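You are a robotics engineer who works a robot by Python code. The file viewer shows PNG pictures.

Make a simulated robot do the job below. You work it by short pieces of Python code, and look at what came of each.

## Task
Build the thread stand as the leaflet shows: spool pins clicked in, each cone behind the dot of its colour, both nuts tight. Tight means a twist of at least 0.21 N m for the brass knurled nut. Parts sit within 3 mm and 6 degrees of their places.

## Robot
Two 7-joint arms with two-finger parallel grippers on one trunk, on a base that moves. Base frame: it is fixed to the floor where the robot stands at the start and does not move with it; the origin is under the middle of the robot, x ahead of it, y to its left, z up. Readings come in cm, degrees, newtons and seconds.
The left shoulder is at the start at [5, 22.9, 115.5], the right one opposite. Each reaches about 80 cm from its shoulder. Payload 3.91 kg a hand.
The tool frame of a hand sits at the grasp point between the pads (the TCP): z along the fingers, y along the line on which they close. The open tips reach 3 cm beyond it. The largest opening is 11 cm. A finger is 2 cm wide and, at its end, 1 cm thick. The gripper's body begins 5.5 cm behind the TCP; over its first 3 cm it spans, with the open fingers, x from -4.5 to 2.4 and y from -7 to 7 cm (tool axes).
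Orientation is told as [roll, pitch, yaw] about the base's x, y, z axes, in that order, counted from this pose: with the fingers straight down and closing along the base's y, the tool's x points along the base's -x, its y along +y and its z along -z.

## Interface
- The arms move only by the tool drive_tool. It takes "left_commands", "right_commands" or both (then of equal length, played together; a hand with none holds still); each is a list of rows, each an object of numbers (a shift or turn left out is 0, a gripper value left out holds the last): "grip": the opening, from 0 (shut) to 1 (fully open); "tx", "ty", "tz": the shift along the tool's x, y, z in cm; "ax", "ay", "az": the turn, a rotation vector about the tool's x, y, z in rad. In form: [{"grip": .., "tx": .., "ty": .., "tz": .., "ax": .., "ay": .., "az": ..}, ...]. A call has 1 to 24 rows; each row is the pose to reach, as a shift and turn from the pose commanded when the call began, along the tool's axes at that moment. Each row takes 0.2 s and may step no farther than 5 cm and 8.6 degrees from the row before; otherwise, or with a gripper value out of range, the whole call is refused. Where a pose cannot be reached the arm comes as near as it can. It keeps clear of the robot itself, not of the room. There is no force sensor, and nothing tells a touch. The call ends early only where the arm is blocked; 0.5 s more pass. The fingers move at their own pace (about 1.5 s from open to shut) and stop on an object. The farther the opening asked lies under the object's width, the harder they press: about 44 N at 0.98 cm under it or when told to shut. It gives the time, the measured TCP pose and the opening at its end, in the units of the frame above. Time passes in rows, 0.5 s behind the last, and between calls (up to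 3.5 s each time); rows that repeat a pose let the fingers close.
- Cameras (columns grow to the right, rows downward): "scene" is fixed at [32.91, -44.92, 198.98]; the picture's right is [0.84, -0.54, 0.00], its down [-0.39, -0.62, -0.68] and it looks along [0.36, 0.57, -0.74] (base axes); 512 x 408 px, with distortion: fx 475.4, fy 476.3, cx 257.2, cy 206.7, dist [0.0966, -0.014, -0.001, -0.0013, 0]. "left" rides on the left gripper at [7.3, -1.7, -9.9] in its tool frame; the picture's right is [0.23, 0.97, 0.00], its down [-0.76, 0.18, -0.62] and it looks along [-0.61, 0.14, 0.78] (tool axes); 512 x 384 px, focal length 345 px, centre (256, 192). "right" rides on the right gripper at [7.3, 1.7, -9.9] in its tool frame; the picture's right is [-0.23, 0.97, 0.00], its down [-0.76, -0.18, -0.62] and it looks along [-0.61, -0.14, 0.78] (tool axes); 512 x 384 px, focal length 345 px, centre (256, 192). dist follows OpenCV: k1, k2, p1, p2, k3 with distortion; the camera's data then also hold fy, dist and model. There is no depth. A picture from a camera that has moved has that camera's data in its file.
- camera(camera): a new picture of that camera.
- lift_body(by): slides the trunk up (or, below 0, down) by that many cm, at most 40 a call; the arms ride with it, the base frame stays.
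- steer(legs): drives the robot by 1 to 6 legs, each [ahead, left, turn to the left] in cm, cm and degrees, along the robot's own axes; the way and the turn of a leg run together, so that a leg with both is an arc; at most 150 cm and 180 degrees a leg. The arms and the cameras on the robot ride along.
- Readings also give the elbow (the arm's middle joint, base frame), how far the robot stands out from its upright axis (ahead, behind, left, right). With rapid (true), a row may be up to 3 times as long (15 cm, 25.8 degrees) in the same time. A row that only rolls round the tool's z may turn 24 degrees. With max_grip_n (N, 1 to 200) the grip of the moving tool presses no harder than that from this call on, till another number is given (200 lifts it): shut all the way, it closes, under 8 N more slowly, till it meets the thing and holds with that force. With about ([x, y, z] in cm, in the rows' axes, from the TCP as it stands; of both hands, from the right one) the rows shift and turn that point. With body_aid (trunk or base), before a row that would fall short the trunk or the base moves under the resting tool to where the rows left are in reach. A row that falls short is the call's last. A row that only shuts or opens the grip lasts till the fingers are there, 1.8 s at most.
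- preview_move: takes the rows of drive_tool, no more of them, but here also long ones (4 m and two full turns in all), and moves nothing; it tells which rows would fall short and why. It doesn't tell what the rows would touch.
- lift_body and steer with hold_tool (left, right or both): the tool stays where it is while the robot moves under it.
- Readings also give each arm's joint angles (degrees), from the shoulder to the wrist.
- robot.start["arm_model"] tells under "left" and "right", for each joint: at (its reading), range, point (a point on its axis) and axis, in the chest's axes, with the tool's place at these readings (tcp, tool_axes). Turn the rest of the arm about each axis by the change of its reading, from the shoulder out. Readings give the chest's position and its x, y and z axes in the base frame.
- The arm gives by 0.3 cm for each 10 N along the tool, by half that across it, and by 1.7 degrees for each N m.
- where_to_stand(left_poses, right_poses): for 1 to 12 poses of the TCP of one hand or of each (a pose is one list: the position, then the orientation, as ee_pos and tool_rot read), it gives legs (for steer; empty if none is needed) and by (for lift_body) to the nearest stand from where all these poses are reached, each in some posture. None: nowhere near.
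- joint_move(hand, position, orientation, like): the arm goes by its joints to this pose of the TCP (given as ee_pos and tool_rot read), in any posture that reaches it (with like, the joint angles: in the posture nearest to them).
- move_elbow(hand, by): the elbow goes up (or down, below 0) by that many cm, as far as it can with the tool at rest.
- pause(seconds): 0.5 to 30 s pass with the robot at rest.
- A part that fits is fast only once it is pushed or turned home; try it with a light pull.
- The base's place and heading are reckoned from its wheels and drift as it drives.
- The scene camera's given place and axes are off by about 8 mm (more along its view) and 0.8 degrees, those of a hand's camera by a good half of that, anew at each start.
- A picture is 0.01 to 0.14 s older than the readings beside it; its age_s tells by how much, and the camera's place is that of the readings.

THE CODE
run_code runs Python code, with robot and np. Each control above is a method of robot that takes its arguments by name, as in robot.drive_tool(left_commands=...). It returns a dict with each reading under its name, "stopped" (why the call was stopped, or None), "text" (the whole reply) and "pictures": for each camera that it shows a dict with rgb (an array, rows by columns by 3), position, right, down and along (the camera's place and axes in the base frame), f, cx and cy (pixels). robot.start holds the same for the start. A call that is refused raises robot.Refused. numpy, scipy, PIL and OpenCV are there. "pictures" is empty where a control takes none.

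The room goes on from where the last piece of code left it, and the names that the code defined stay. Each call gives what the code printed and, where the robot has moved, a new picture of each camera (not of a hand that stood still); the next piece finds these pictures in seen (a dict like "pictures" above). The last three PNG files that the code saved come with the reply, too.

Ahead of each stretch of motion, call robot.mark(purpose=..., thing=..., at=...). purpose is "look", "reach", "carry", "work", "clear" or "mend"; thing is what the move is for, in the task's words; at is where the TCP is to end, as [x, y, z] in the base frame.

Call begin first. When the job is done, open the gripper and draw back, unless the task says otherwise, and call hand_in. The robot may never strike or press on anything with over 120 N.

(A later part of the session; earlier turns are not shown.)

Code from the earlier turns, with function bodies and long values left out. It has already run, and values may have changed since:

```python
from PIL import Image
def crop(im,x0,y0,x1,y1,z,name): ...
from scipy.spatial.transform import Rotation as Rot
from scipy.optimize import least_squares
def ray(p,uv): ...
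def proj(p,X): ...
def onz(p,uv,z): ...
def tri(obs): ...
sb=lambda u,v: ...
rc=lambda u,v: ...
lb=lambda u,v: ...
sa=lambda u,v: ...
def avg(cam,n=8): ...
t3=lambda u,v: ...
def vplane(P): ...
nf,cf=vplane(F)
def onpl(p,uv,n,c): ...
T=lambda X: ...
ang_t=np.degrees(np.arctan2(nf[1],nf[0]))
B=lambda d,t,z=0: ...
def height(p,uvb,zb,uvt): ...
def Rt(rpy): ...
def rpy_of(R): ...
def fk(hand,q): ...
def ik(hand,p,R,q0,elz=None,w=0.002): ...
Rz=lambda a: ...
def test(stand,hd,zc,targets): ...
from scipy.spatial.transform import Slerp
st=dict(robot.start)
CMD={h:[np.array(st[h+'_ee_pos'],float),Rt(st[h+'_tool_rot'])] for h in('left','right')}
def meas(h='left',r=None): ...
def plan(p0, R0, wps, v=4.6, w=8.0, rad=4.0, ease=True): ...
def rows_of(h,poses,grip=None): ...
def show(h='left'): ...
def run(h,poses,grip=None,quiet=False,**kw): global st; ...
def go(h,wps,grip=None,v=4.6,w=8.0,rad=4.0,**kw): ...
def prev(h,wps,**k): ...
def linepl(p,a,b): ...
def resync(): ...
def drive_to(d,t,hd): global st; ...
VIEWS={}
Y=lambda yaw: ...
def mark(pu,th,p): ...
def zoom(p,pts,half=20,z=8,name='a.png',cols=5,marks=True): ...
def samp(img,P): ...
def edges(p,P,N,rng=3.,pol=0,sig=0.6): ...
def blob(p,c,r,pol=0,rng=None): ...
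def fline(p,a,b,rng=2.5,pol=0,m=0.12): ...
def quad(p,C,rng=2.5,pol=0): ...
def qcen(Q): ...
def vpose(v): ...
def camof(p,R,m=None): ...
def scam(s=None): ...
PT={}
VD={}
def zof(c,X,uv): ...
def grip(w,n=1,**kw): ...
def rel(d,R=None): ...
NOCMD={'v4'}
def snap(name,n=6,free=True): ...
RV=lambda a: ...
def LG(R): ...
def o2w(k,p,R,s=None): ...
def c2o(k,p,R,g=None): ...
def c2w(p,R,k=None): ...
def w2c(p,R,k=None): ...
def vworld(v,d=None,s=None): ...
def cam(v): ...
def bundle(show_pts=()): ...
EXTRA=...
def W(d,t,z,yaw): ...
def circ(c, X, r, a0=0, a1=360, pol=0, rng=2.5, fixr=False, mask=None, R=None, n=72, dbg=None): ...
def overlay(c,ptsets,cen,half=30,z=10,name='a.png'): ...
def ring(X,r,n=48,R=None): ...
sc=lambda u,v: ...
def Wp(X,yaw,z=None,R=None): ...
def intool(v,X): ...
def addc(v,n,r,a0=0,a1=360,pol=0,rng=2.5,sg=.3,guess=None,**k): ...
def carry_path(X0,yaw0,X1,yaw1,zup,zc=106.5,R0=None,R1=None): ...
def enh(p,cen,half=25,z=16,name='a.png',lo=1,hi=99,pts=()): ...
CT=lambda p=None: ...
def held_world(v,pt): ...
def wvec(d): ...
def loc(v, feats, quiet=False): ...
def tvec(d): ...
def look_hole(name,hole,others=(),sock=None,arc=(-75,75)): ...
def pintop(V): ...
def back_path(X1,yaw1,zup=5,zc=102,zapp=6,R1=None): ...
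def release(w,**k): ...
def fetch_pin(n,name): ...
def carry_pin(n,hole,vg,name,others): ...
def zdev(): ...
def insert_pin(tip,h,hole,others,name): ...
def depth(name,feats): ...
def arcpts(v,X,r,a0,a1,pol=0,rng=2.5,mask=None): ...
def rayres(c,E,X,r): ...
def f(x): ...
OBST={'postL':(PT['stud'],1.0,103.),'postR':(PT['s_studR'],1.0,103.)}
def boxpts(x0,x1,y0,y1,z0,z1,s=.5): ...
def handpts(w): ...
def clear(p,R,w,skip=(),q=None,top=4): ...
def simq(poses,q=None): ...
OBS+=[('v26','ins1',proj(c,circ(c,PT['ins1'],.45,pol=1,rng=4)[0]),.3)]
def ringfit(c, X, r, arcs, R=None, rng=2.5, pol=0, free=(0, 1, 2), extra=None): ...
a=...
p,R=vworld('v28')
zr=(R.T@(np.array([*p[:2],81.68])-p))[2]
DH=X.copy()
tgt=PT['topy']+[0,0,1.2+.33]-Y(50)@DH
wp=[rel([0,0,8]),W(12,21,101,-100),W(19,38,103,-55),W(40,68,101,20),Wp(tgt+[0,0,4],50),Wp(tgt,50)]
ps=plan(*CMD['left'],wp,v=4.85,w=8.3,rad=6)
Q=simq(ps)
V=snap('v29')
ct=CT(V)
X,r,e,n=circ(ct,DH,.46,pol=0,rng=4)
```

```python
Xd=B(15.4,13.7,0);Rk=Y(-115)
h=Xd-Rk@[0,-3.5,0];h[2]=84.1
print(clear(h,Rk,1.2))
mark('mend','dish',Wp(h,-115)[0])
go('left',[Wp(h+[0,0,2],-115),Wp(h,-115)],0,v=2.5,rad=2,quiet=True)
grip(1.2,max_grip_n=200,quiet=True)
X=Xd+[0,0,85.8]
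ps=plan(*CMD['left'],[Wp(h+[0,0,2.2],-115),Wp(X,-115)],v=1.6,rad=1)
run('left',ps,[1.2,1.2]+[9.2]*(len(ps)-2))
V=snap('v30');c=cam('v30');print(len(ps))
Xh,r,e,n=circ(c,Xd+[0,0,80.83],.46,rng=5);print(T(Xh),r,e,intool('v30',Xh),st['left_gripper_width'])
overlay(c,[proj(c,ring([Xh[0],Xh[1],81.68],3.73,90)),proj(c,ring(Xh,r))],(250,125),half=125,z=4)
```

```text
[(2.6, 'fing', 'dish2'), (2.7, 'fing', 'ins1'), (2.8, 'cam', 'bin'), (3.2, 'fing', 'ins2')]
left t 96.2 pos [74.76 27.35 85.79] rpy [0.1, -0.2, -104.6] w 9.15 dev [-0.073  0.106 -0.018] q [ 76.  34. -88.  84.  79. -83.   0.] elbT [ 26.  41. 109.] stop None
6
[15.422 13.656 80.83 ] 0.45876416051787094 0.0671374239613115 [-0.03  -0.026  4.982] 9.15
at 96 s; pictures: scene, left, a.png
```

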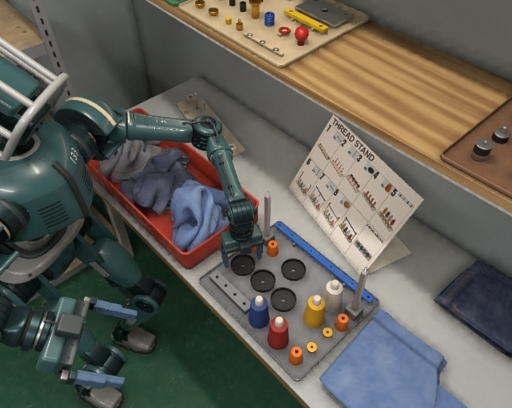

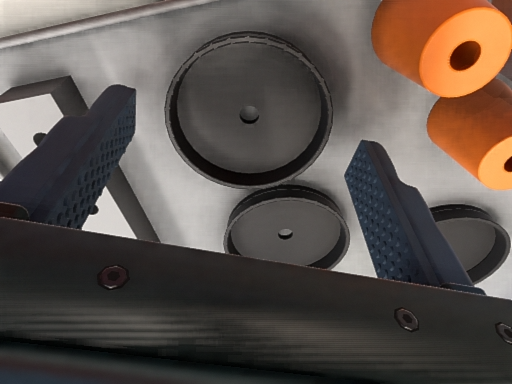

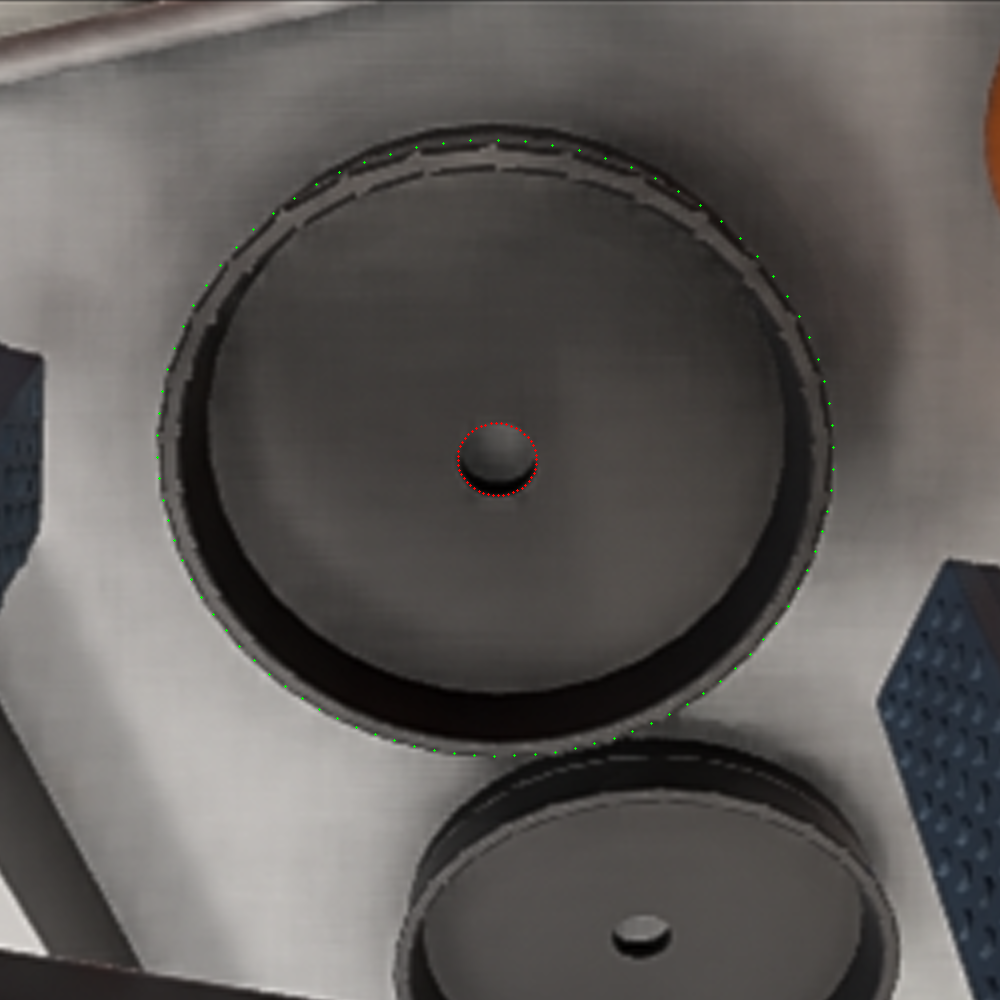

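```python
mark('reach','dish',CMD['left'][0]-[0,0,2])
run('left',[rel([0,0,-1.1]),rel([0,0,-1.8]),rel([0,0,-2.0])],[9.2,8.8,8.4],quiet=True)
grip(0,max_grip_n=30)
def dish_in_hand(name):
    V=snap(name,free=False);ct=CT(V);p,R=vworld(name);zr=p[2]-81.68
    X,r,e,n=circ(ct,[0,0,zr+.85],.46,pol=0,rng=5);a=ringfit(ct,[X[0],X[1],zr],3.73,[(-55,-30),(30,55),(130,230)],free=(0,1,2),rng=2)
    print('hole',X,r,e,'rim',a[0],a[2]);return X
DH=dish_in_hand('v31')
def carry_dish(DH,pin,yaw0,yaw1,gap=.9):
    tgt=PT[pin]+[0,0,gap+.33]-Y(yaw1)@DH;b=T(tgt);a=T(c2w(*CMD['left'])[0])
    wp=[rel([0,0,8]),W(13,max(a[1]+8,18),101,yaw0),W(19,38,102.5,yaw0*.7+yaw1*.3),W(b[0]-10,b[1]-12,101,yaw1),Wp(tgt+[0,0,4.5],yaw1),Wp(tgt,yaw1)]
    ps=plan(*CMD['left'],wp,v=4.85,w=8.3,rad=6);Q=simq(ps);print(len(ps),Q[-1].round(0),min(clear(p,R,7.5,['dish1','dish2','dish3','dish4'],q,1) for (p,R),q in zip(ps,Q)))
    return wp,ps
wp,ps=carry_dish(DH,'topy',-115,-103)
print(robot.preview_move(left_commands=rows_of('left',ps[:24]))['text'])
low=wp[-1][0]-[0,0,8.4];print(robot.preview_move(left_commands=rows_of('left',ps[1::2]+[(low,wp[-1][1])]))['text'])
```

```text
left t 98.1 pos [74.67 27.34 83.79] rpy [0.1, -0.2, -104.6] w 7.34 dev [-0.163  0.096 -0.018] q [ 74.  33. -88.  82.  77. -81.   0.] elbT [ 26.  41. 108.] stop None
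hole [-0.05  -0.015  3.009] 0.4571048861724007 0.06084431489026572 rim [-0.175  0.009  2.243] 0.14252780472738308
23 [  95.  114.  -98.   48.   91.  -86. -104.] [(3.0, 'fing', 'ins1')]
every row is in reach
every row is in reach
at 98 s; pictures: scene, left
```

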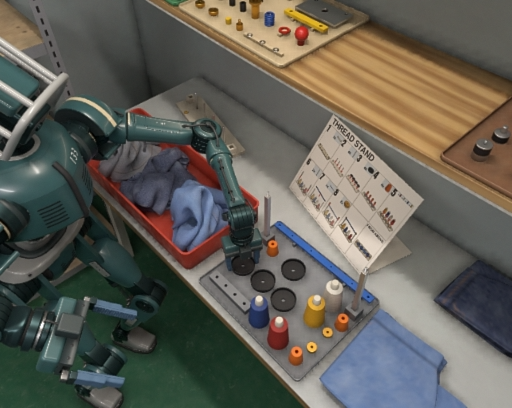

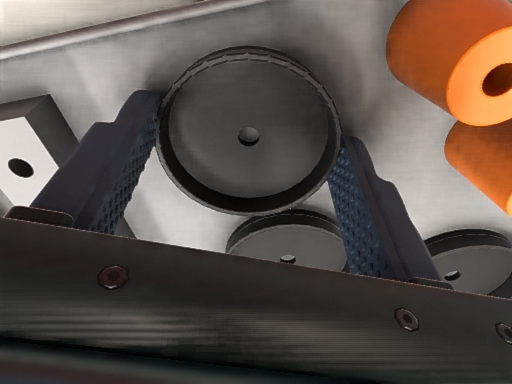

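```python
def plan(p0,R0,wps,v=4.6,w=8.0,rad=4.0,ease=True):
    P=[p0]+[np.asarray(a,float) for a,b in wps];Rs=[R0]+[b for a,b in wps]
    cost=[max(np.linalg.norm(P[i+1]-P[i])/v,np.degrees(Rot.from_matrix(Rs[i].T@Rs[i+1]).magnitude())/w,1e-4) for i in range(len(P)-1)]
    S=np.concatenate([[0],np.cumsum(cost)]);tot=S[-1];P=np.array(P)
    sl=Slerp(S,Rot.from_matrix(np.array(Rs)))
    lin=lambda s:np.array([np.interp(s,S,P[:,k]) for k in range(3)])
    def pos(s):
        for i in range(1,len(S)-1):
            h=min(rad/v,cost[i-1]/2,cost[i]/2)
            if abs(s-S[i])<h:
                u=(s-S[i]+h)/(2*h);return (1-u)**2*lin(S[i]-h)+2*u*(1-u)*P[i]+u*u*lin(S[i]+h)
        return lin(s)
    head,tail=([.5],[.7,.4,.15]) if tot>3 else (([.6],[.35]) if tot>1 else ([],[]))
    n=max(1,int(np.ceil(tot-sum(head)-sum(tail))));wts=np.array(head+[1.]*n+tail)
    ss=np.cumsum(wts)/wts.sum()*tot
    return [(pos(s),sl(min(s,tot)).as_matrix()) for s in ss]
wp,ps=carry_dish(DH,'topy',-115,-103,gap=1.2)
mark('carry','dish',wp[-1][0]);run('left',ps,0)
V=snap('v32',10);crop(V['rgb'],0,0,512,290,3,'a.png')
c=cam('v32');print([(n,proj(c,PT[n])) for n in('topy','0hy','topb','0hb','0dy','0db','0sockL')])
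```

```text
23 [  95.  114.  -97.   48.   91.  -86. -104.] [(3.0, 'fing', 'ins1')]
left t 103.2 pos [ 99.07 102.88  93.47] rpy [-0.2, 0.1, -92.7] w 7.34 dev [ 0.035  0.148 -0.   ] q [  93.  114.  -97.   48.   91.  -86. -105.] elbT [ 23.  81. 115.] stop None
[('topy', array([248.505, 122.463])), ('0hy', array([251.091,  66.651])), ('topb', array([219.153, 240.077])), ('0hb', array([227.701, 168.753])), ('0dy', array([170.927,  47.303])), ('0db', array([162.158, 155.694])), ('0sockL', array([277.985, -37.617]))]
at 103 s; pictures: scene, left, a.png
```

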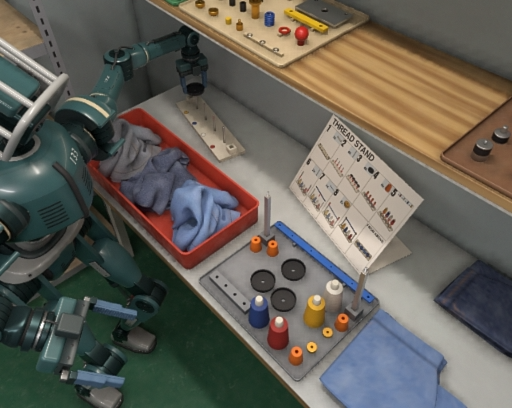

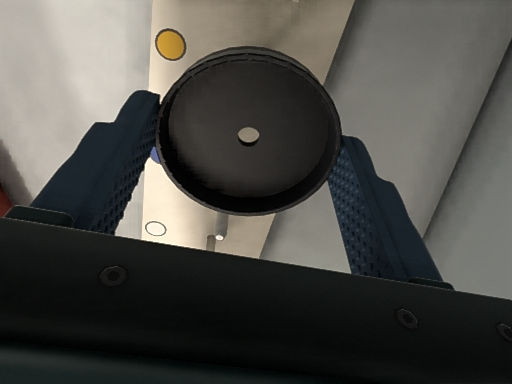

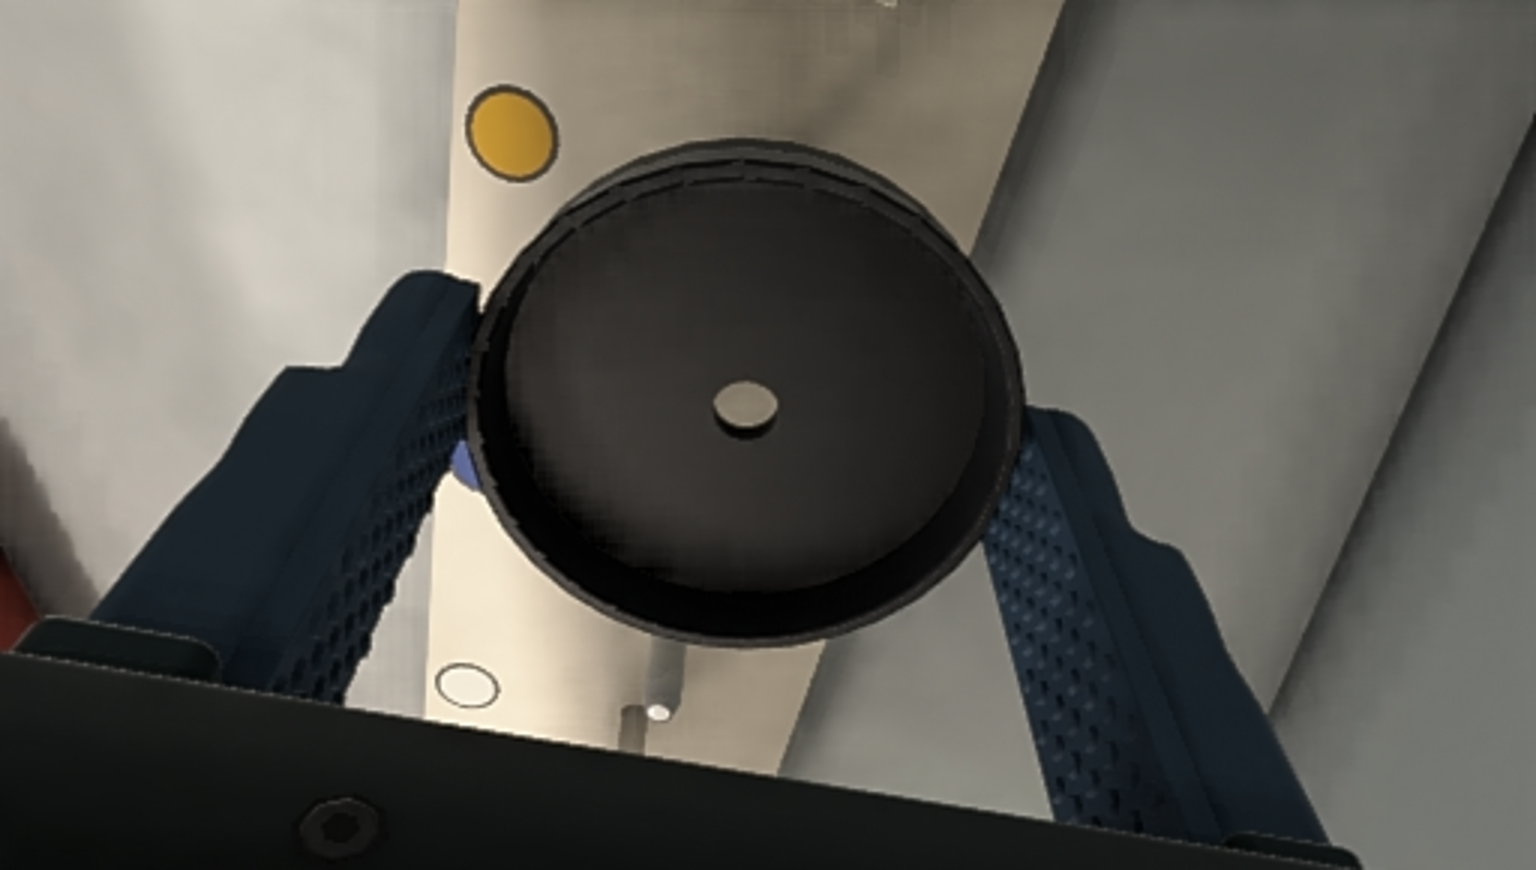

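```python
for k in'ybwr':EXTRA.append((['top'+k,'0h'+k],lambda a,b:np.array([*((a-b)[:2]/.025),((a-b)[2]-7.45)/.04])))
EXTRA+=[(['0dr','0dw','0db'],lambda a,b,c:(a+c-2*b)[:2]/.01),(['0dw','0db','0dy'],lambda a,b,c:(a+c-2*b)[:2]/.01),(['0dr','0dy','0hr','0hy'],lambda a,b,c,d:(a-b-c+d)[:2]/.01)]
def feat(v,n,guess=None,sg=.3,arc=(0,360)):
    if n.startswith('0d'):
        X,r=addc(v,n,.93,*arc,pol=1,rng=4,guess=guess,sg=sg)
    elif n.startswith('top'):X,r=addc(v,n,.23,*arc,pol=0,rng=3,guess=guess,sg=sg)
    elif 'sock' in n:
        c=cam(v);V=VIEWS[v];u=np.array([np.cos(np.radians(77.1+ang_t)),np.sin(np.radians(77.1+ang_t)),0]);w=np.array([-u[1],u[0],0])
        X=PT[n] if guess is None else onz(c,guess,PT[n][2])
        C=[proj(c,X+.745*(a*u+b*w)) for a,b in((1,1),(1,-1),(-1,-1),(-1,1))];q=qcen(quad(V,quad(V,C,rng=4),rng=2));OBS.append((v,n,q,sg));print(n,T(onz(c,q,PT[n][2])))
for v,n in[('v21','0db'),('v24','0dw'),('v21','topb'),('v18','topy'),('v24','topw')]:feat(v,n)
feat('v32','0dy');feat('v32','0dw');feat('v32','topb',guess=(219.3,237.3))
bundle(['topy','topb','topw','0hy','0dy'])
ct=CT(VIEWS['v32']);X,r,e,n=circ(ct,DH,.46,-80,80,pol=-1,rng=2,fixr=True);print('dish hole',X,DH)
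print('pin in tool',intool('v32',PT['topy']),VD['v32'])
```

```text
0db T [46.124 76.875 81.541] r 0.932 res 0.05 n 64
0dw T [44.334 69.08  81.541] r 0.936 res 0.08 n 60
topb T [51.018 75.745 88.99 ] r 0.231 res 0.16 n 66
topy T [52.83  83.474 88.991] r 0.235 res 0.14 n 72
topw T [49.25  67.948 88.99 ] r 0.232 res 0.15 n 70
0dy T [47.944 84.768 81.54 ] r 0.937 res 0.07 n 72
0dw T [44.358 69.168 81.541] r 0.963 res 0.08 n 72
topb T [51.032 75.943 88.99 ] r 0.213 res 0.07 n 72
chi2 158 nobs 146 m [-0.144  0.302  0.166  0.106 -0.382 -0.481] sd [0.03  0.021 0.064 0.058 0.062 0.067] big []
stand [-0.026  0.101  0.002  0.003] G [-0.061  0.046  0.043  0.05  -0.019 -0.113]
topy [52.813 83.515 88.971] [0.06  0.051 0.071]
topb [51.011 75.76  88.944] [0.048 0.044 0.068]
topw [49.221 67.939 88.984] [0.041 0.043 0.071]
0hy [52.794 83.54  81.524] [0.057 0.046 0.068]
0dy [47.916 84.663 81.524] [0.058 0.046 0.068]
dish hole [-0.06  -0.016  3.009] [-0.05  -0.015  3.009]
pin in tool [-0.114  0.007  4.57 ] [ 0.003 -0.064  0.032 -0.055 -0.054  0.017]
at 103 s; pictures: none, as the robot has not moved
```

```python
e=intool('v32',PT['topy'])-X;d=tvec([e[0],e[1],0]);gap=e[2]-.3
mark('carry','dish',CMD['left'][0]+d-[0,0,gap+7.45])
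run('left',[rel(d-[0,0,gap*.55]),rel(d-[0,0,gap]),rel(d-[0,0,gap+.5]),rel(d-[0,0,gap+1.1])],0)
print(zdev())
V=snap('v33',free=False);zoom(V,[(249,135)],half=110,z=4,marks=False)
```

```text
left t 104.3 pos [ 99.04 102.66  91.19] rpy [-0.2, 0.1, -92.7] w 7.34 dev [-0.015 -0.016  0.081] q [  96.  114. -103.   47.   93.  -83. -105.] elbT [ 23.  80. 114.] stop None
0.019166404244188584
at 104 s; pictures: scene, left, a.png
```

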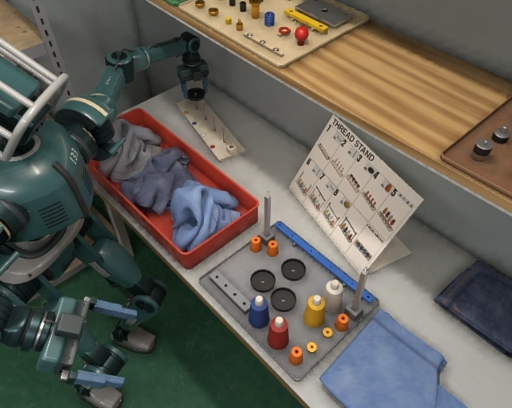

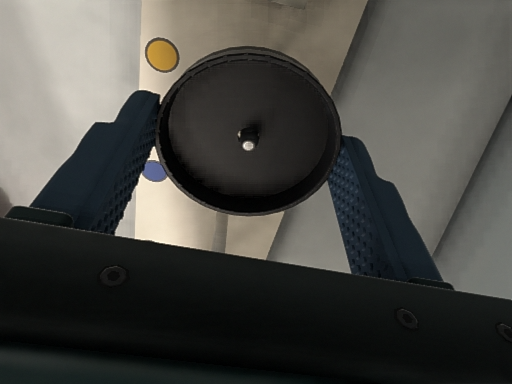

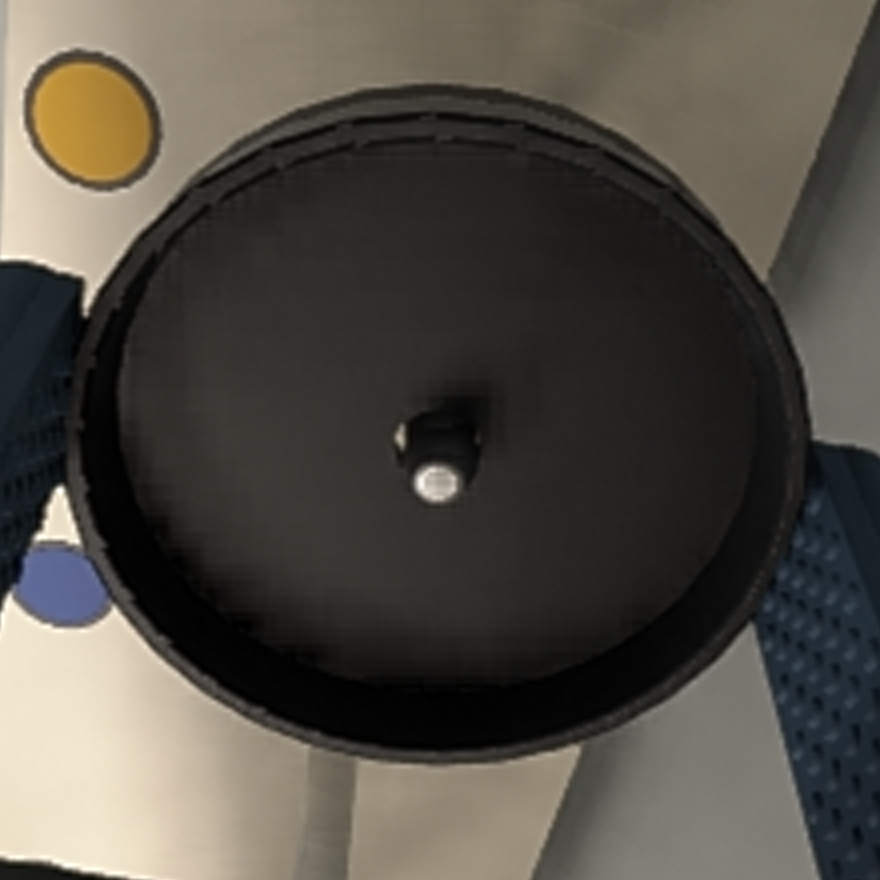

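```python
zn=c2w(*CMD['left'])[0][2];dz=zn-(PT['0hy'][2]+DH[2]+.3)
go('left',[rel([0,0,-dz])],0,v=1.8);print(zdev())
V=snap('v34',free=False);crop(V['rgb'],0,0,512,290,3,'a.png')
```

```text
left t 105.8 pos [ 99.09 102.76  85.02] rpy [0.0, 0.0, -92.7] w 7.34 dev [0.035 0.084 0.25 ] q [ 107.  112. -122.   42.   97.  -75. -108.] elbT [ 24.  79. 111.] stop None
0.1885093787061578
at 106 s; pictures: scene, left, a.png
```

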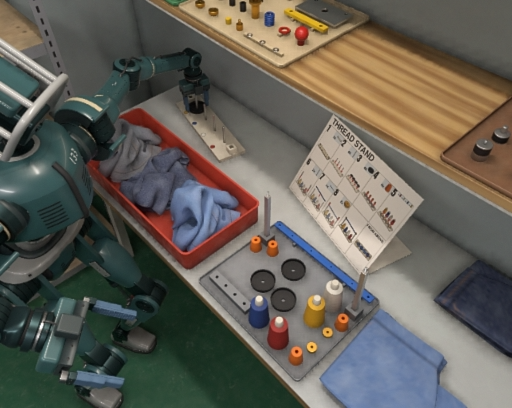

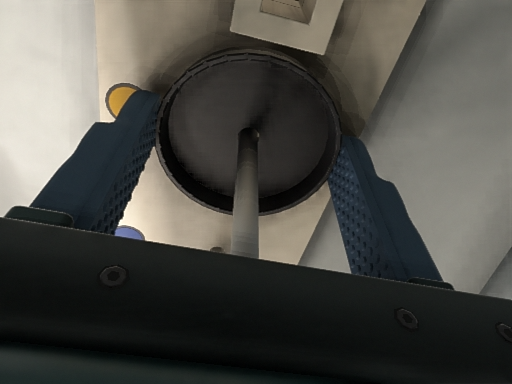

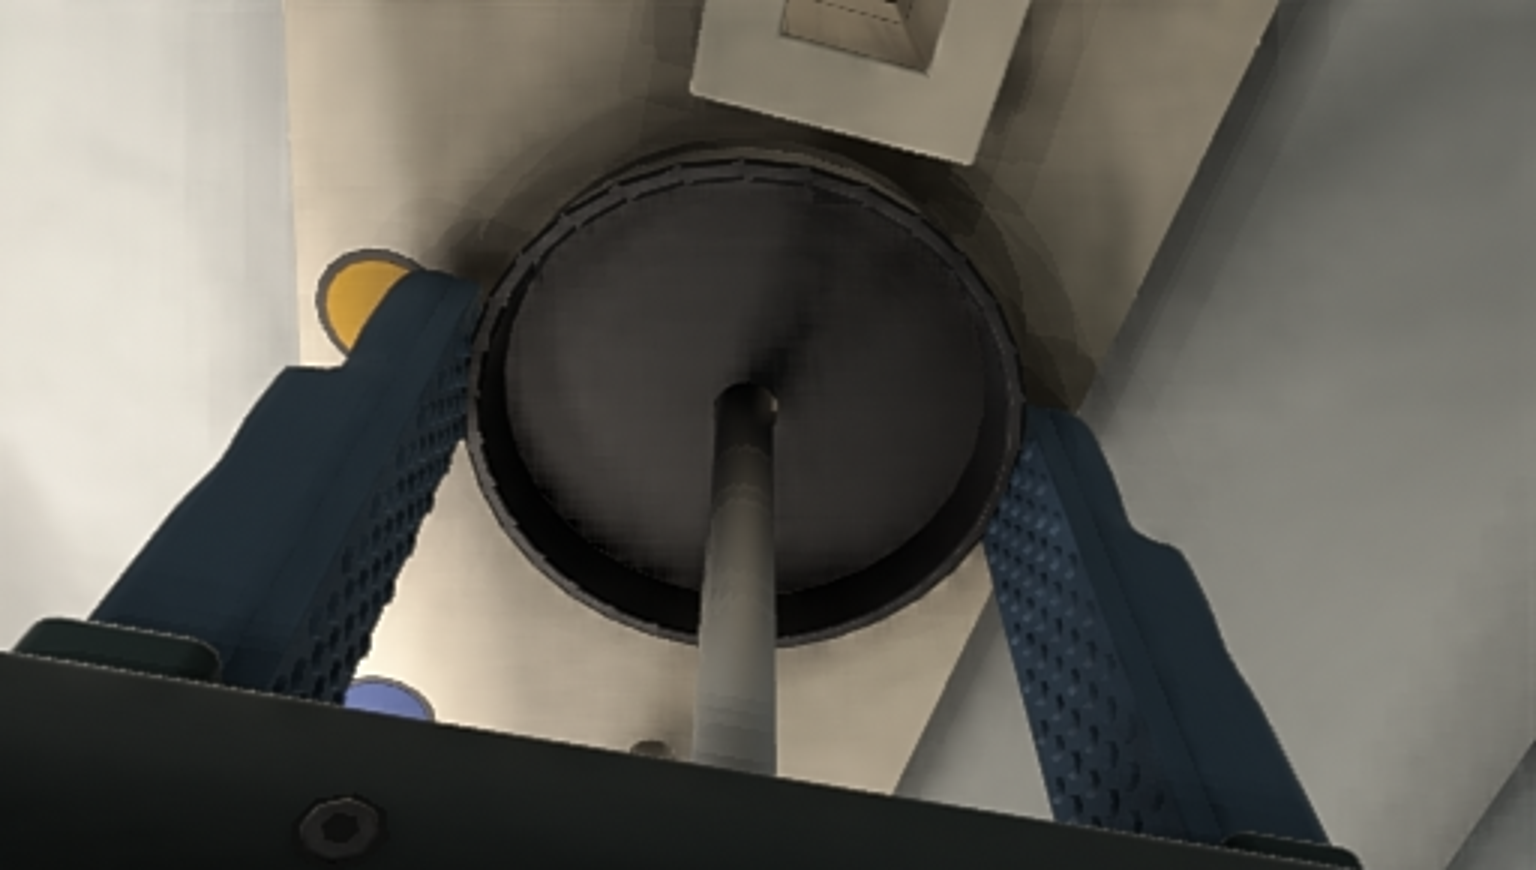

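```python
def let_go(w,thing):
    mark('clear',thing,CMD['left'][0]);return grip(w,quiet=True,max_grip_n=200)
def to_dish(n,yaw,zup=9.5,go_=True):
    X=PT[n].copy();X[2]=86.3;b=T(X)
    p,R=c2w(*CMD['left']);a=T(p);y0=rpy_of(R)[2]-ang_t
    wp=[w2c(p+[0,0,zup],R),W(a[0]-14,a[1]-18,101,y0),W(14,26,101.5,yaw),W(min(b[0],18),b[1]+4,99,yaw),Wp(X+[0,0,6],yaw),Wp(X,yaw)]
    ps=plan(*CMD['left'],wp,v=4.9,w=8.3,rad=6);Q=simq(ps);print(len(ps),Q[-1].round(0),min(clear(p,R,9.2,[n],q,1) for (p,R),q in zip(ps,Q)))
    qq=simq([(ps[-1][0]-[0,0,2.5],ps[-1][1])],Q[-1])[0];print('at grasp',clear(ps[-1][0]-[0,0,2.5],ps[-1][1],9,[n],qq,3))
    return wp,ps
PT['dish2'][2]=80.83
wp,ps=to_dish('dish2',-85)
```

```text
25 [ 79.  17. -88.  54.  82. -82.  17.] [(1.7, 'fing', 'dish4')]
at grasp [(0.7, 'fing', 'dish4'), (3.1, 'body', 'blue'), (4.3, 'fing', 'dish3')]
at 106 s; pictures: none, as the robot has not moved
```

```python
def to_dish(n,yaw,zup=9.):
    X=PT[n].copy();X[2]=86.3;b=T(X)
    p,R=c2w(*CMD['left']);a=T(p);y0=rpy_of(R)[2]-ang_t
    wp=[w2c(p+[0,0,zup],R),W(a[0]-18,a[1]-27,101,y0*.6+yaw*.4),W(16,27,101,yaw),Wp(X+[0,0,7],yaw),Wp(X,yaw)]
    ps=plan(*CMD['left'],wp,v=4.95,w=8.3,rad=6);Q=simq(ps);print(len(ps),Q[-1].round(0),sorted(clear(p,R,9.2,[n],q,1) for (p,R),q in zip(ps,Q))[:3])
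    qq=simq([(ps[-1][0]-[0,0,2.5],ps[-1][1])],Q[-1])[0];print('at grasp',clear(ps[-1][0]-[0,0,2.5],ps[-1][1],9,[n],qq,3))
    return wp,ps
wp,ps=to_dish('dish2',-72)
assert len(ps)<=24
let_go(8.8,'dish')
mark('reach','dish',wp[-1][0]);run('left',ps,9.2)
def see_dish(name,n):
    V=snap(name);c=cam(name)
    Xh,r,e,m=circ(c,PT[n],.46,rng=6);Xh,r,e,m=circ(c,Xh,.46,rng=2);t_=intool(name,Xh);print(T(Xh),r,e,t_)
    overlay(c,[proj(c,ring([Xh[0],Xh[1],81.68],3.73,90)),proj(c,ring(Xh,r))],(250,125),half=125,z=3);return t_
t_=see_dish('v35','dish2')
```

```text
24 [ 79.  17. -89.  54.  83. -82.  30.] [[(2.2, 'fing', 'dish4')], [(2.6, 'fing', 'cloth')], [(2.8, 'fing', 'dish4')]]
at grasp [(1.5, 'fing', 'dish4'), (2.4, 'body', 'blue'), (3.2, 'fing', 'dish3')]
left t 111.7 pos [76.77 19.04 86.25] rpy [0.0, 0.1, -61.6] w 9.2 dev [-0.138 -0.072 -0.067] q [ 78.  17. -87.  54.  81. -83.  30.] elbT [ 20.  35. 110.] stop None
[15.849  5.535 80.83 ] 0.39632633977637516 0.33512270184923876 [ 0.293 -0.02   5.501]
at 112 s; pictures: scene, left, a.png
```

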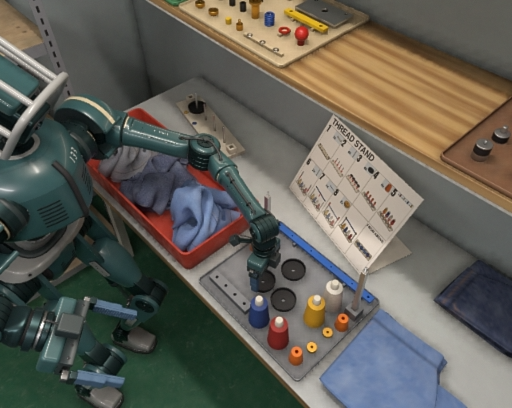

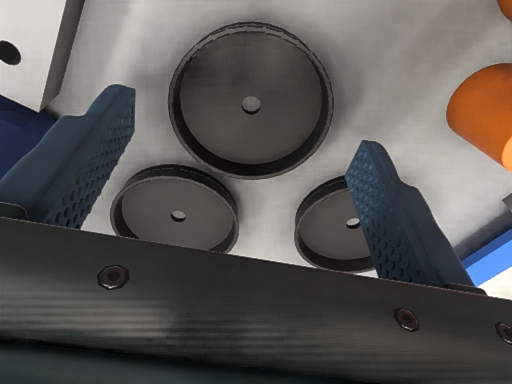

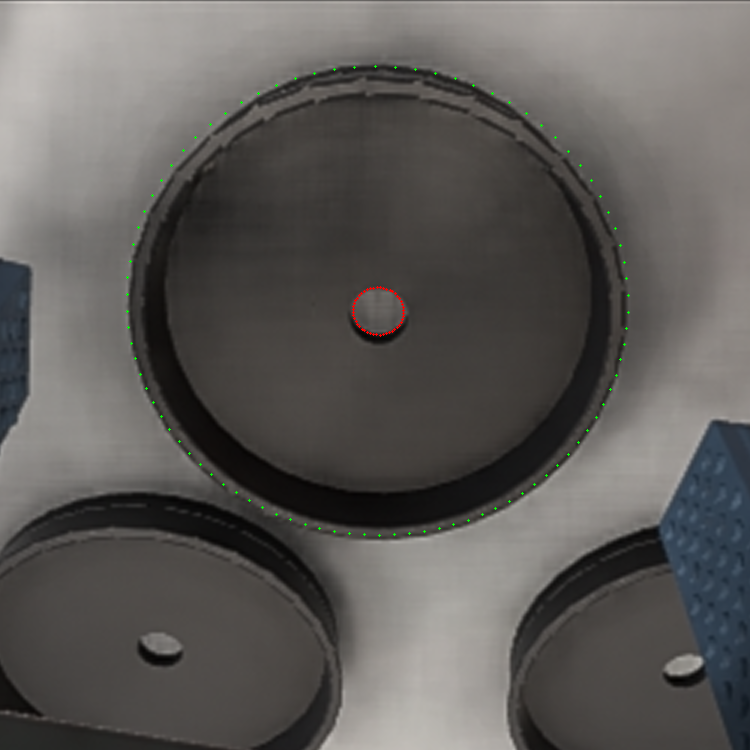

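```python
def dhole(c,X,rng=5):
    X,r,e,n=circ(c,X,.46,-85,85,pol=-1,rng=rng,fixr=True);X,r,e,n=circ(c,X,.46,-85,85,pol=-1,rng=2,fixr=True);return X,e
def see_dish(name,n,new=True):
    if new:snap(name)
    c=cam(name);Xh,e=dhole(c,PT[n]);t_=intool(name,Xh);print(T(Xh),e,t_)
    overlay(c,[proj(c,ring([Xh[0],Xh[1],81.68],3.73,90)),proj(c,ring(Xh,.46))],(250,125),half=125,z=3);return t_
def take_dish(t_,name):
    d=tvec([t_[0],t_[1],0]);dz=t_[2]-2.97
    mark('reach','dish',CMD['left'][0]+d-[0,0,dz])
    run('left',[rel(d-[0,0,dz*.5]),rel(d-[0,0,dz*.9]),rel(d-[0,0,dz])],[9.2,8.8,8.4],quiet=True)
    grip(0,max_grip_n=30)
    V=snap(name,free=False);p,R=vworld(name);X,e=dhole(CT(V),[0,0,p[2]-80.83]);print('in hand',X,e);return X
t_=see_dish('v35','dish2',False)
c=cam('v35')
for n in('dish3','dish4'):
    PT[n][2]=80.83;X,e=dhole(c,PT[n],4);print(n,T(X),e);PT[n+'_']=X
DH=take_dish(t_,'v36');OBST.pop('dish2')
def carry_dish(DH,pin,yaw0,yaw1,gap=1.0):
    tgt=PT[pin]+[0,0,gap+.4]-Y(yaw1)@DH;b=T(tgt);a=T(c2w(*CMD['left'])[0])
    wp=[rel([0,0,9]),W(14,max(a[1]+8,19),101,yaw0),W(b[0]-18,b[1]-25,102,yaw1),Wp(tgt+[0,0,5],yaw1),Wp(tgt,yaw1)]
    ps=plan(*CMD['left'],wp,v=4.95,w=8.3,rad=6);Q=simq(ps);print(len(ps),Q[-1].round(0),sorted(clear(p,R,7.5,[],q,1) for (p,R),q in zip(ps,Q))[:3])
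    return wp,ps
wp,ps=carry_dish(DH,'topb',-72,-103)
assert 7.2<st['left_gripper_width']<7.5 and len(ps)<=24
mark('carry','dish',wp[-1][0]);run('left',ps,0)
V=snap('v37',10);c=cam('v37');print([(n,proj(c,PT[n])) for n in('topw','0db','0dw','0dr')])
```

```text
[15.894  5.462 80.83 ] 0.08367325249381627 [ 0.21  -0.     5.501]
dish3 [15.864 -2.975 80.83 ] 0.09232711913546363
dish4 [25.227  2.156 80.83 ] 0.09057408393352379
left t 113.6 pos [76.55 19.35 83.79] rpy [-0.1, 0.1, -61.6] w 7.16 dev [-0.258  0.053  0.004] q [ 76.  17. -88.  53.  80. -80.  30.] elbT [ 20.  35. 108.] stop None
in hand [-0.16  -0.022  2.942] 0.12157086658472355
23 [ 91. 117. -97.  68.  92. -84. -87.] [[(2.5, 'fing', 'dish4')], [(3.3, 'fing', 'cloth')], [(3.4, 'fing', 'cloth')]]
Traceback (most recent call last):
  File "code68", line 25, in <module>
    assert 7.2<st['left_gripper_width']<7.5 and len(ps)<=24
           ^^^^^^^^^^^^^^^^^^^^^^^^^^^^^^^^^^^^^^^^^^^^^^^^
AssertionError
at 114 s; pictures: scene, left, a.png
```

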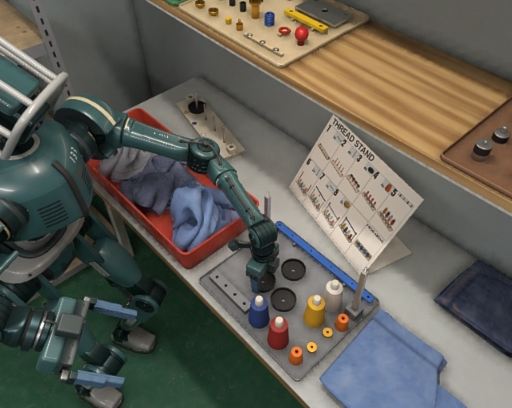

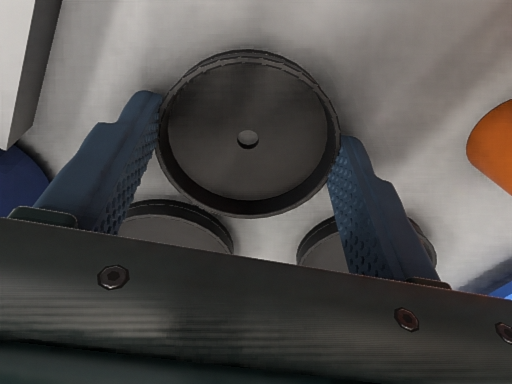

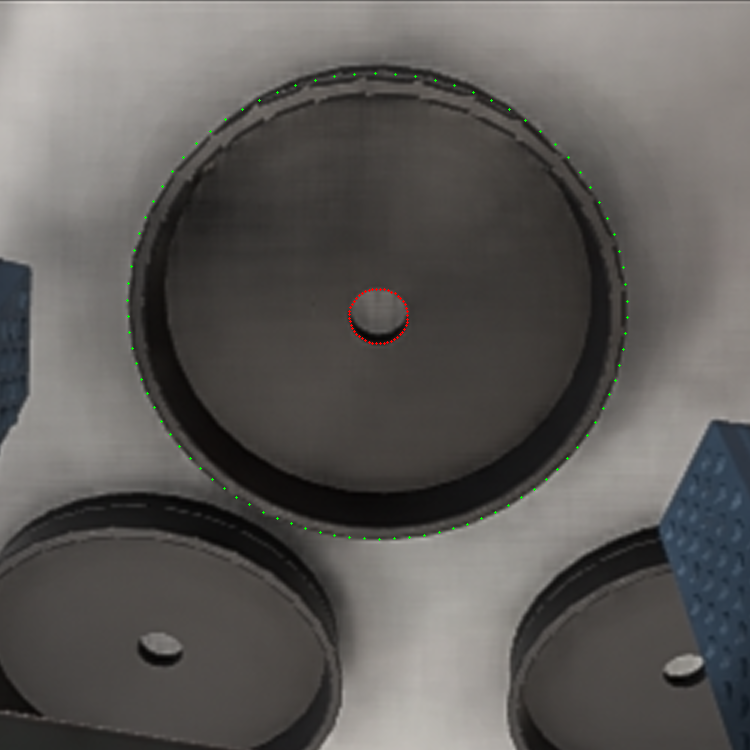

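```python
mark('carry','dish',wp[-1][0]);run('left',ps,0)
V=snap('v37',10);c=cam('v37');print([(n,proj(c,PT[n])) for n in('topw','0db','0dw','0dr')])
feat('v37','0db');feat('v37','0dr');feat('v37','topw')
bundle()
X,e=dhole(CT(V),DH,3);print('dish hole',X,e,'pin in tool',intool('v37',PT['topb']),VD['v37'])
```

```text
left t 118.7 pos [98.69 94.95 93.33] rpy [0.3, -0.2, -92.7] w 7.16 dev [-0.022  0.082  0.101] q [ 92. 118. -97.  68.  91. -85. -88.] elbT [ 22.  82. 115.] stop None
[('topw', array([218.234, 243.404])), ('0db', array([168.801,  48.917])), ('0dw', array([160.084, 157.558])), ('0dr', array([154.22 , 231.178]))]
0db T [46.186 76.96  81.526] r 0.937 res 0.08 n 72
0dr T [42.604 61.333 81.525] r 0.934 res 0.07 n 72
topw T [49.284 68.133 88.984] r 0.206 res 0.07 n 72
chi2 170 nobs 149 m [-0.156  0.308  0.186  0.114 -0.381 -0.481] sd [0.028 0.021 0.062 0.055 0.06  0.066] big []
stand [-0.038  0.105  0.003  0.012] G [-0.066  0.056  0.046  0.044 -0.033 -0.108]
dish hole [-0.171 -0.014  2.942] 0.09247448531673227 pin in tool [-0.183 -0.007  4.402] [-0.008 -0.081  0.022  0.039  0.075 -0.034]
at 119 s; pictures: scene, left
```

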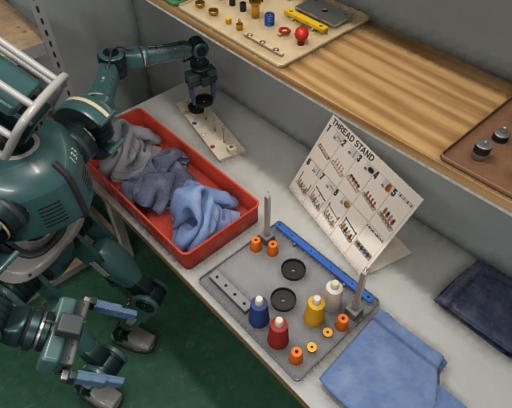

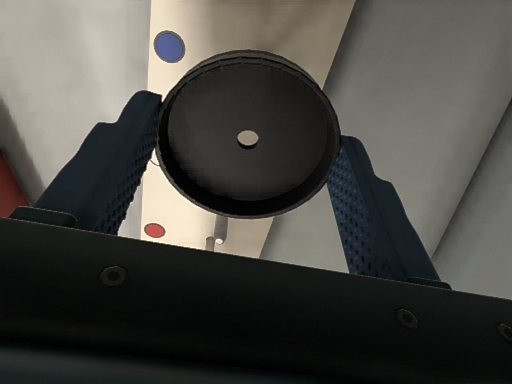

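```python
def seat_dish(v,pin,X):
    e=intool(v,PT[pin])-X;d=tvec([e[0],e[1],0]);gap=e[2]-.35;tot=gap+7.45-.05
    mark('carry','dish',CMD['left'][0]+d-[0,0,tot])
    run('left',[rel(d-[0,0,z]) for z in(gap*.55,gap,gap+.5,gap+1.2,gap+2.8,gap+4.6,gap+6.2,gap+7.1,tot)],0);print('zdev',zdev())
seat_dish('v37','topb',X)
V=snap('v38',free=False)
```

```text
left t 120.8 pos [98.64 94.94 85.04] rpy [0.0, -0.2, -92.6] w 7.16 dev [-0.079  0.085  0.321] q [  98.  114. -116.   63.   96.  -72.  -89.] elbT [ 23.  80. 113.] stop None
zdev 0.2649487165280249
at 121 s; pictures: scene, left
```

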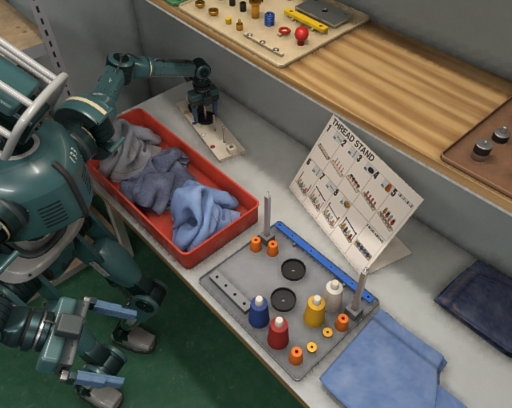

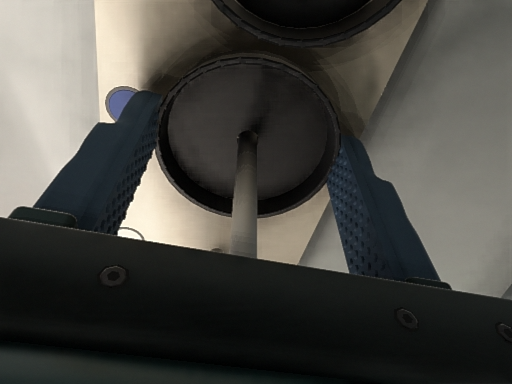

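```python
def RL(yaw,lean=0):  # lean>0: the hand's body leans to the camera side (tool +x), fingers point away from it
    return Y(yaw)@RV([0,-lean,0])
print(RL(0,25)@[0,0,1],nf)
def chest_at(d,t,hd,z): return B(d,t,z),Rz(hd+ang_t)
def clear2(p,R,w,skip,q,C,A,top=3):
    global st
    s0=st;st=dict(st);st['chest position']=C;st['chest axes']=A.T
    try:return clear(p,R,w,skip,q,top)
    finally:st=s0
def evalst(stand,tg,elz=None,q0=None):
    C,A=chest_at(*stand);q=np.array(st['left_joint angles'],float) if q0 is None else q0
    for n,X,R,w,skip in tg:
        qq=q.copy()
        q,e=ik('left',A.T@(X-C),A.T@R,qq,elz=None if elz is None else elz-C[2],w=.003)
        P=C+fk('left',q)[2]@A.T
        print(n,q.round(0),'e%.1f'%e,'reach %.1f'%np.linalg.norm(P[5]-P[1]),'elb',T(P[3]).round(0),clear2(X,R,w,skip,q,C,A))
at=lambda n,z:np.array([*PT[n][:2],z])
for n in('ins1','ins2'):
    for yaw in(-40,-20,0,20,40,60):
        for lean in(25,32):
            R=RL(yaw,lean);X=at(n,83.2)-R@[0,0,1.6];print(n,yaw,lean,clear(X,R,4.2,[n,'dish3','dish4'],None,3))
```

```text
[ 0.416  0.075 -0.906] [0.984 0.178 0.   ]
ins1 -40 25 [(0.0, 'body', 'bin'), (0.0, 'cam', 'bin'), (1.2, 'fing', 'postL')]
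ins1 -40 32 [(0.0, 'body', 'bin'), (0.0, 'cam', 'bin'), (1.1, 'fing', 'postL')]
ins1 -20 25 [(0.0, 'body', 'bin'), (1.1, 'fing', 'ins2'), (2.0, 'fing', 'postL')]
ins1 -20 32 [(0.0, 'body', 'bin'), (1.0, 'fing', 'ins2'), (1.8, 'cam', 'bin')]
ins1 0 25 [(0.3, 'fing', 'ins2'), (0.4, 'body', 'bin'), (2.4, 'body', 'postL')]
ins1 0 32 [(0.3, 'fing', 'ins2'), (0.4, 'body', 'bin'), (2.4, 'fing', 'postL')]
ins1 20 25 [(0.5, 'fing', 'ins2'), (1.5, 'body', 'bin'), (1.7, 'fing', 'postL')]
ins1 20 32 [(0.5, 'fing', 'ins2'), (1.6, 'body', 'bin'), (1.6, 'fing', 'postL')]
ins1 40 25 [(0.1, 'fing', 'ins2'), (0.8, 'fing', 'postL'), (1.4, 'body', 'postL')]
ins1 40 32 [(0.1, 'fing', 'ins2'), (0.7, 'fing', 'postL'), (2.3, 'body', 'postL')]
ins1 60 25 [(-0.2, 'fing', 'ins2'), (0.0, 'fing', 'postL'), (1.2, 'body', 'postL')]
ins1 60 32 [(-0.2, 'fing', 'ins2'), (-0.0, 'fing', 'postL'), (1.8, 'body', 'postL')]
ins2 -40 25 [(-0.9, 'body', 'postL'), (-0.2, 'fing', 'postL'), (1.6, 'fing', 'ins1')]
ins2 -40 32 [(-0.7, 'body', 'postL'), (-0.2, 'fing', 'postL'), (1.2, 'fing', 'ins1')]
ins2 -20 25 [(0.0, 'fing', 'postL'), (0.1, 'body', 'postL'), (0.8, 'fing', 'ins1')]
ins2 -20 32 [(0.0, 'fing', 'postL'), (0.5, 'fing', 'ins1'), (1.0, 'body', 'postL')]
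ins2 0 25 [(-0.1, 'fing', 'ins1'), (0.2, 'fing', 'postL'), (1.4, 'body', 'postL')]
ins2 0 32 [(-0.2, 'fing', 'ins1'), (0.2, 'fing', 'postL'), (1.9, 'body', 'postL')]
ins2 20 25 [(0.1, 'fing', 'ins1'), (0.7, 'fing', 'postL'), (1.5, 'body', 'postL')]
ins2 20 32 [(0.1, 'fing', 'ins1'), (0.6, 'fing', 'postL'), (2.4, 'body', 'postL')]
ins2 40 25 [(0.6, 'fing', 'ins1'), (1.7, 'fing', 'postL'), (2.0, 'body', 'postL')]
ins2 40 32 [(0.6, 'fing', 'ins1'), (1.6, 'fing', 'postL'), (3.1, 'body', 'postL')]
ins2 60 25 [(0.4, 'fing', 'ins1'), (2.5, 'body', 'postL'), (2.5, 'fing', 'postL')]
ins2 60 32 [(0.3, 'fing', 'ins1'), (2.4, 'fing', 'postL'), (3.5, 'body', 'postL')]
at 121 s; pictures: none, as the robot has not moved
```

```python
ims=[]
for v in('v26','v27','v29','v30'):
    c=cam(v);print(v,proj(c,PT['ins1']),proj(c,PT['ins2']))
for v,n in[('v26','ins1'),('v27','ins1'),('v30','ins1'),('v29','ins2')]:
    OBS[:]=[o for o in OBS if not(o[0]==v and o[1]==n)];addc(v,n,.46,pol=1,rng=5)
NOCMD|={'v26','v27'}
for v,n in[('v29','rk1'),('v29','rk3'),('v35','rk2')]:
    print(v,n,proj(cam(v),PT[n]))
addc('v29','rk1',.46,pol=1,rng=4);addc('v29','rk3',.46,pol=1,rng=4)
bundle(['ins1','ins2','stud','rk1'])
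c=cam('v29');print('top r',circ(c,PT['ins2'],1.2,100,260,rng=4)[1],'hole r',circ(c,PT['ins2'],.46,pol=1)[1]);
for z in(80.35,):print('bot',T(circ(c,at('ins2',z),1.55,-70,70,rng=4)[0]),circ(c,at('ins2',z),1.55,-70,70,rng=4)[1])
ims.append(overlay(c,[proj(c,ring(PT['ins2'],1.2)),proj(c,ring(at('ins2',80.35),1.55))],(440,70),half=70,z=5,name=None))
c=cam('v1');ims.append(overlay(c,[proj(c,ring(PT['ins2'],1.2)),proj(c,ring(at('ins2',80.35),1.55))],(305,90),half=50,z=7,name=None))
Image.fromarray(np.hstack(ims)).save('a.png')
# bin rim line from two views
def lplane(v,a,b):
    c=cam(v);l=fline(VIEWS[v],a,b,rng=3);P=[(-(l[1]*y+l[2])/l[0],y) for y in(a[1],b[1])];return linepl(c,*P)
n,cc=lplane('v7',t3(1211,20),t3(1168,830));c=cam('v8');l=fline(VIEWS['v8'],(507,30),(448,285),rng=4)
print([T(onpl(c,(-(l[1]*y+l[2])/l[0],y),n,cc)) for y in(40,280)])
c=cam('v7');print('wall foot',[T(onz(c,t3(*a),80.05)) for a in((1105,10),(1108,735))])
c=cam('v1');print('block',[T(onz(c,t3(*a),83.0)) for a in((898,270),(989,216),(1032,286))],'post',[T(onz(c,t3(*a),83.0)) for a in((945,278),(973,260))],[T(onz(c,t3(*a),101)) for a in((1038,578),(1087,556))])
crop(VIEWS['v8']['rgb'],380,0,512,300,3,'b.png')
```

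```text
v26 [479.748  90.457] [536.102 203.259]
v27 [475.976  38.391] [533.262 165.615]
v29 [406.878  -1.669] [459.708  97.547]
v30 [468.091  54.399] [519.43  161.713]
ins1 T [22.997 16.075 84.378] r 0.465 res 0.06 n 72
ins1 T [22.961 16.035 84.378] r 0.461 res 0.07 n 72
ins1 T [22.919 16.035 84.378] r 0.459 res 0.09 n 72
ins2 T [25.586 11.443 84.377] r 0.454 res 0.08 n 72
v29 rk1 [58.952 86.437]
v29 rk3 [125.439 202.356]
v35 rk2 [  52.7   -208.451]
rk1 T [ 6.463 14.9   82.334] r 0.456 res 0.04 n 72
rk3 T [ 6.439  6.928 82.331] r 0.447 res 0.05 n 72
chi2 184 nobs 154 m [-0.145  0.305  0.17   0.109 -0.386 -0.491] sd [0.026 0.021 0.061 0.054 0.058 0.064] big []
stand [-0.036  0.111  0.005  0.018] G [-0.066  0.06   0.048  0.034 -0.044 -0.096]
ins1 [22.959 16.067 84.402] [0.064 0.047 0.104]
ins2 [25.645 11.422 84.401] [0.071 0.053 0.104]
stud [ 27.514  15.757 102.851] [0.161 0.047 0.171]
rk1 [ 6.483 14.894 82.356] [0.047 0.047 0.069]
top r 1.3654819516643073 hole r 0.454472777109386
bot [25.769 12.26  80.35 ] 1.0168319667000951
[array([ 3.523, 22.999, 88.413]), array([14.694, 23.026, 88.462])]
wall foot [array([ 5.493, 23.445, 80.05 ]), array([30.569, 23.618, 80.05 ])]
block [array([25.78, 14.  , 83.  ]), array([26.   , 17.659, 83.   ]), array([29.249, 17.676, 83.   ])] post [array([27.069, 15.235, 83.   ]), array([27.079, 16.406, 83.   ])] [array([ 26.681,  15.28 , 101.   ]), array([ 26.758,  16.478, 101.   ])]
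at 121 s; pictures: a.png, b.png
```

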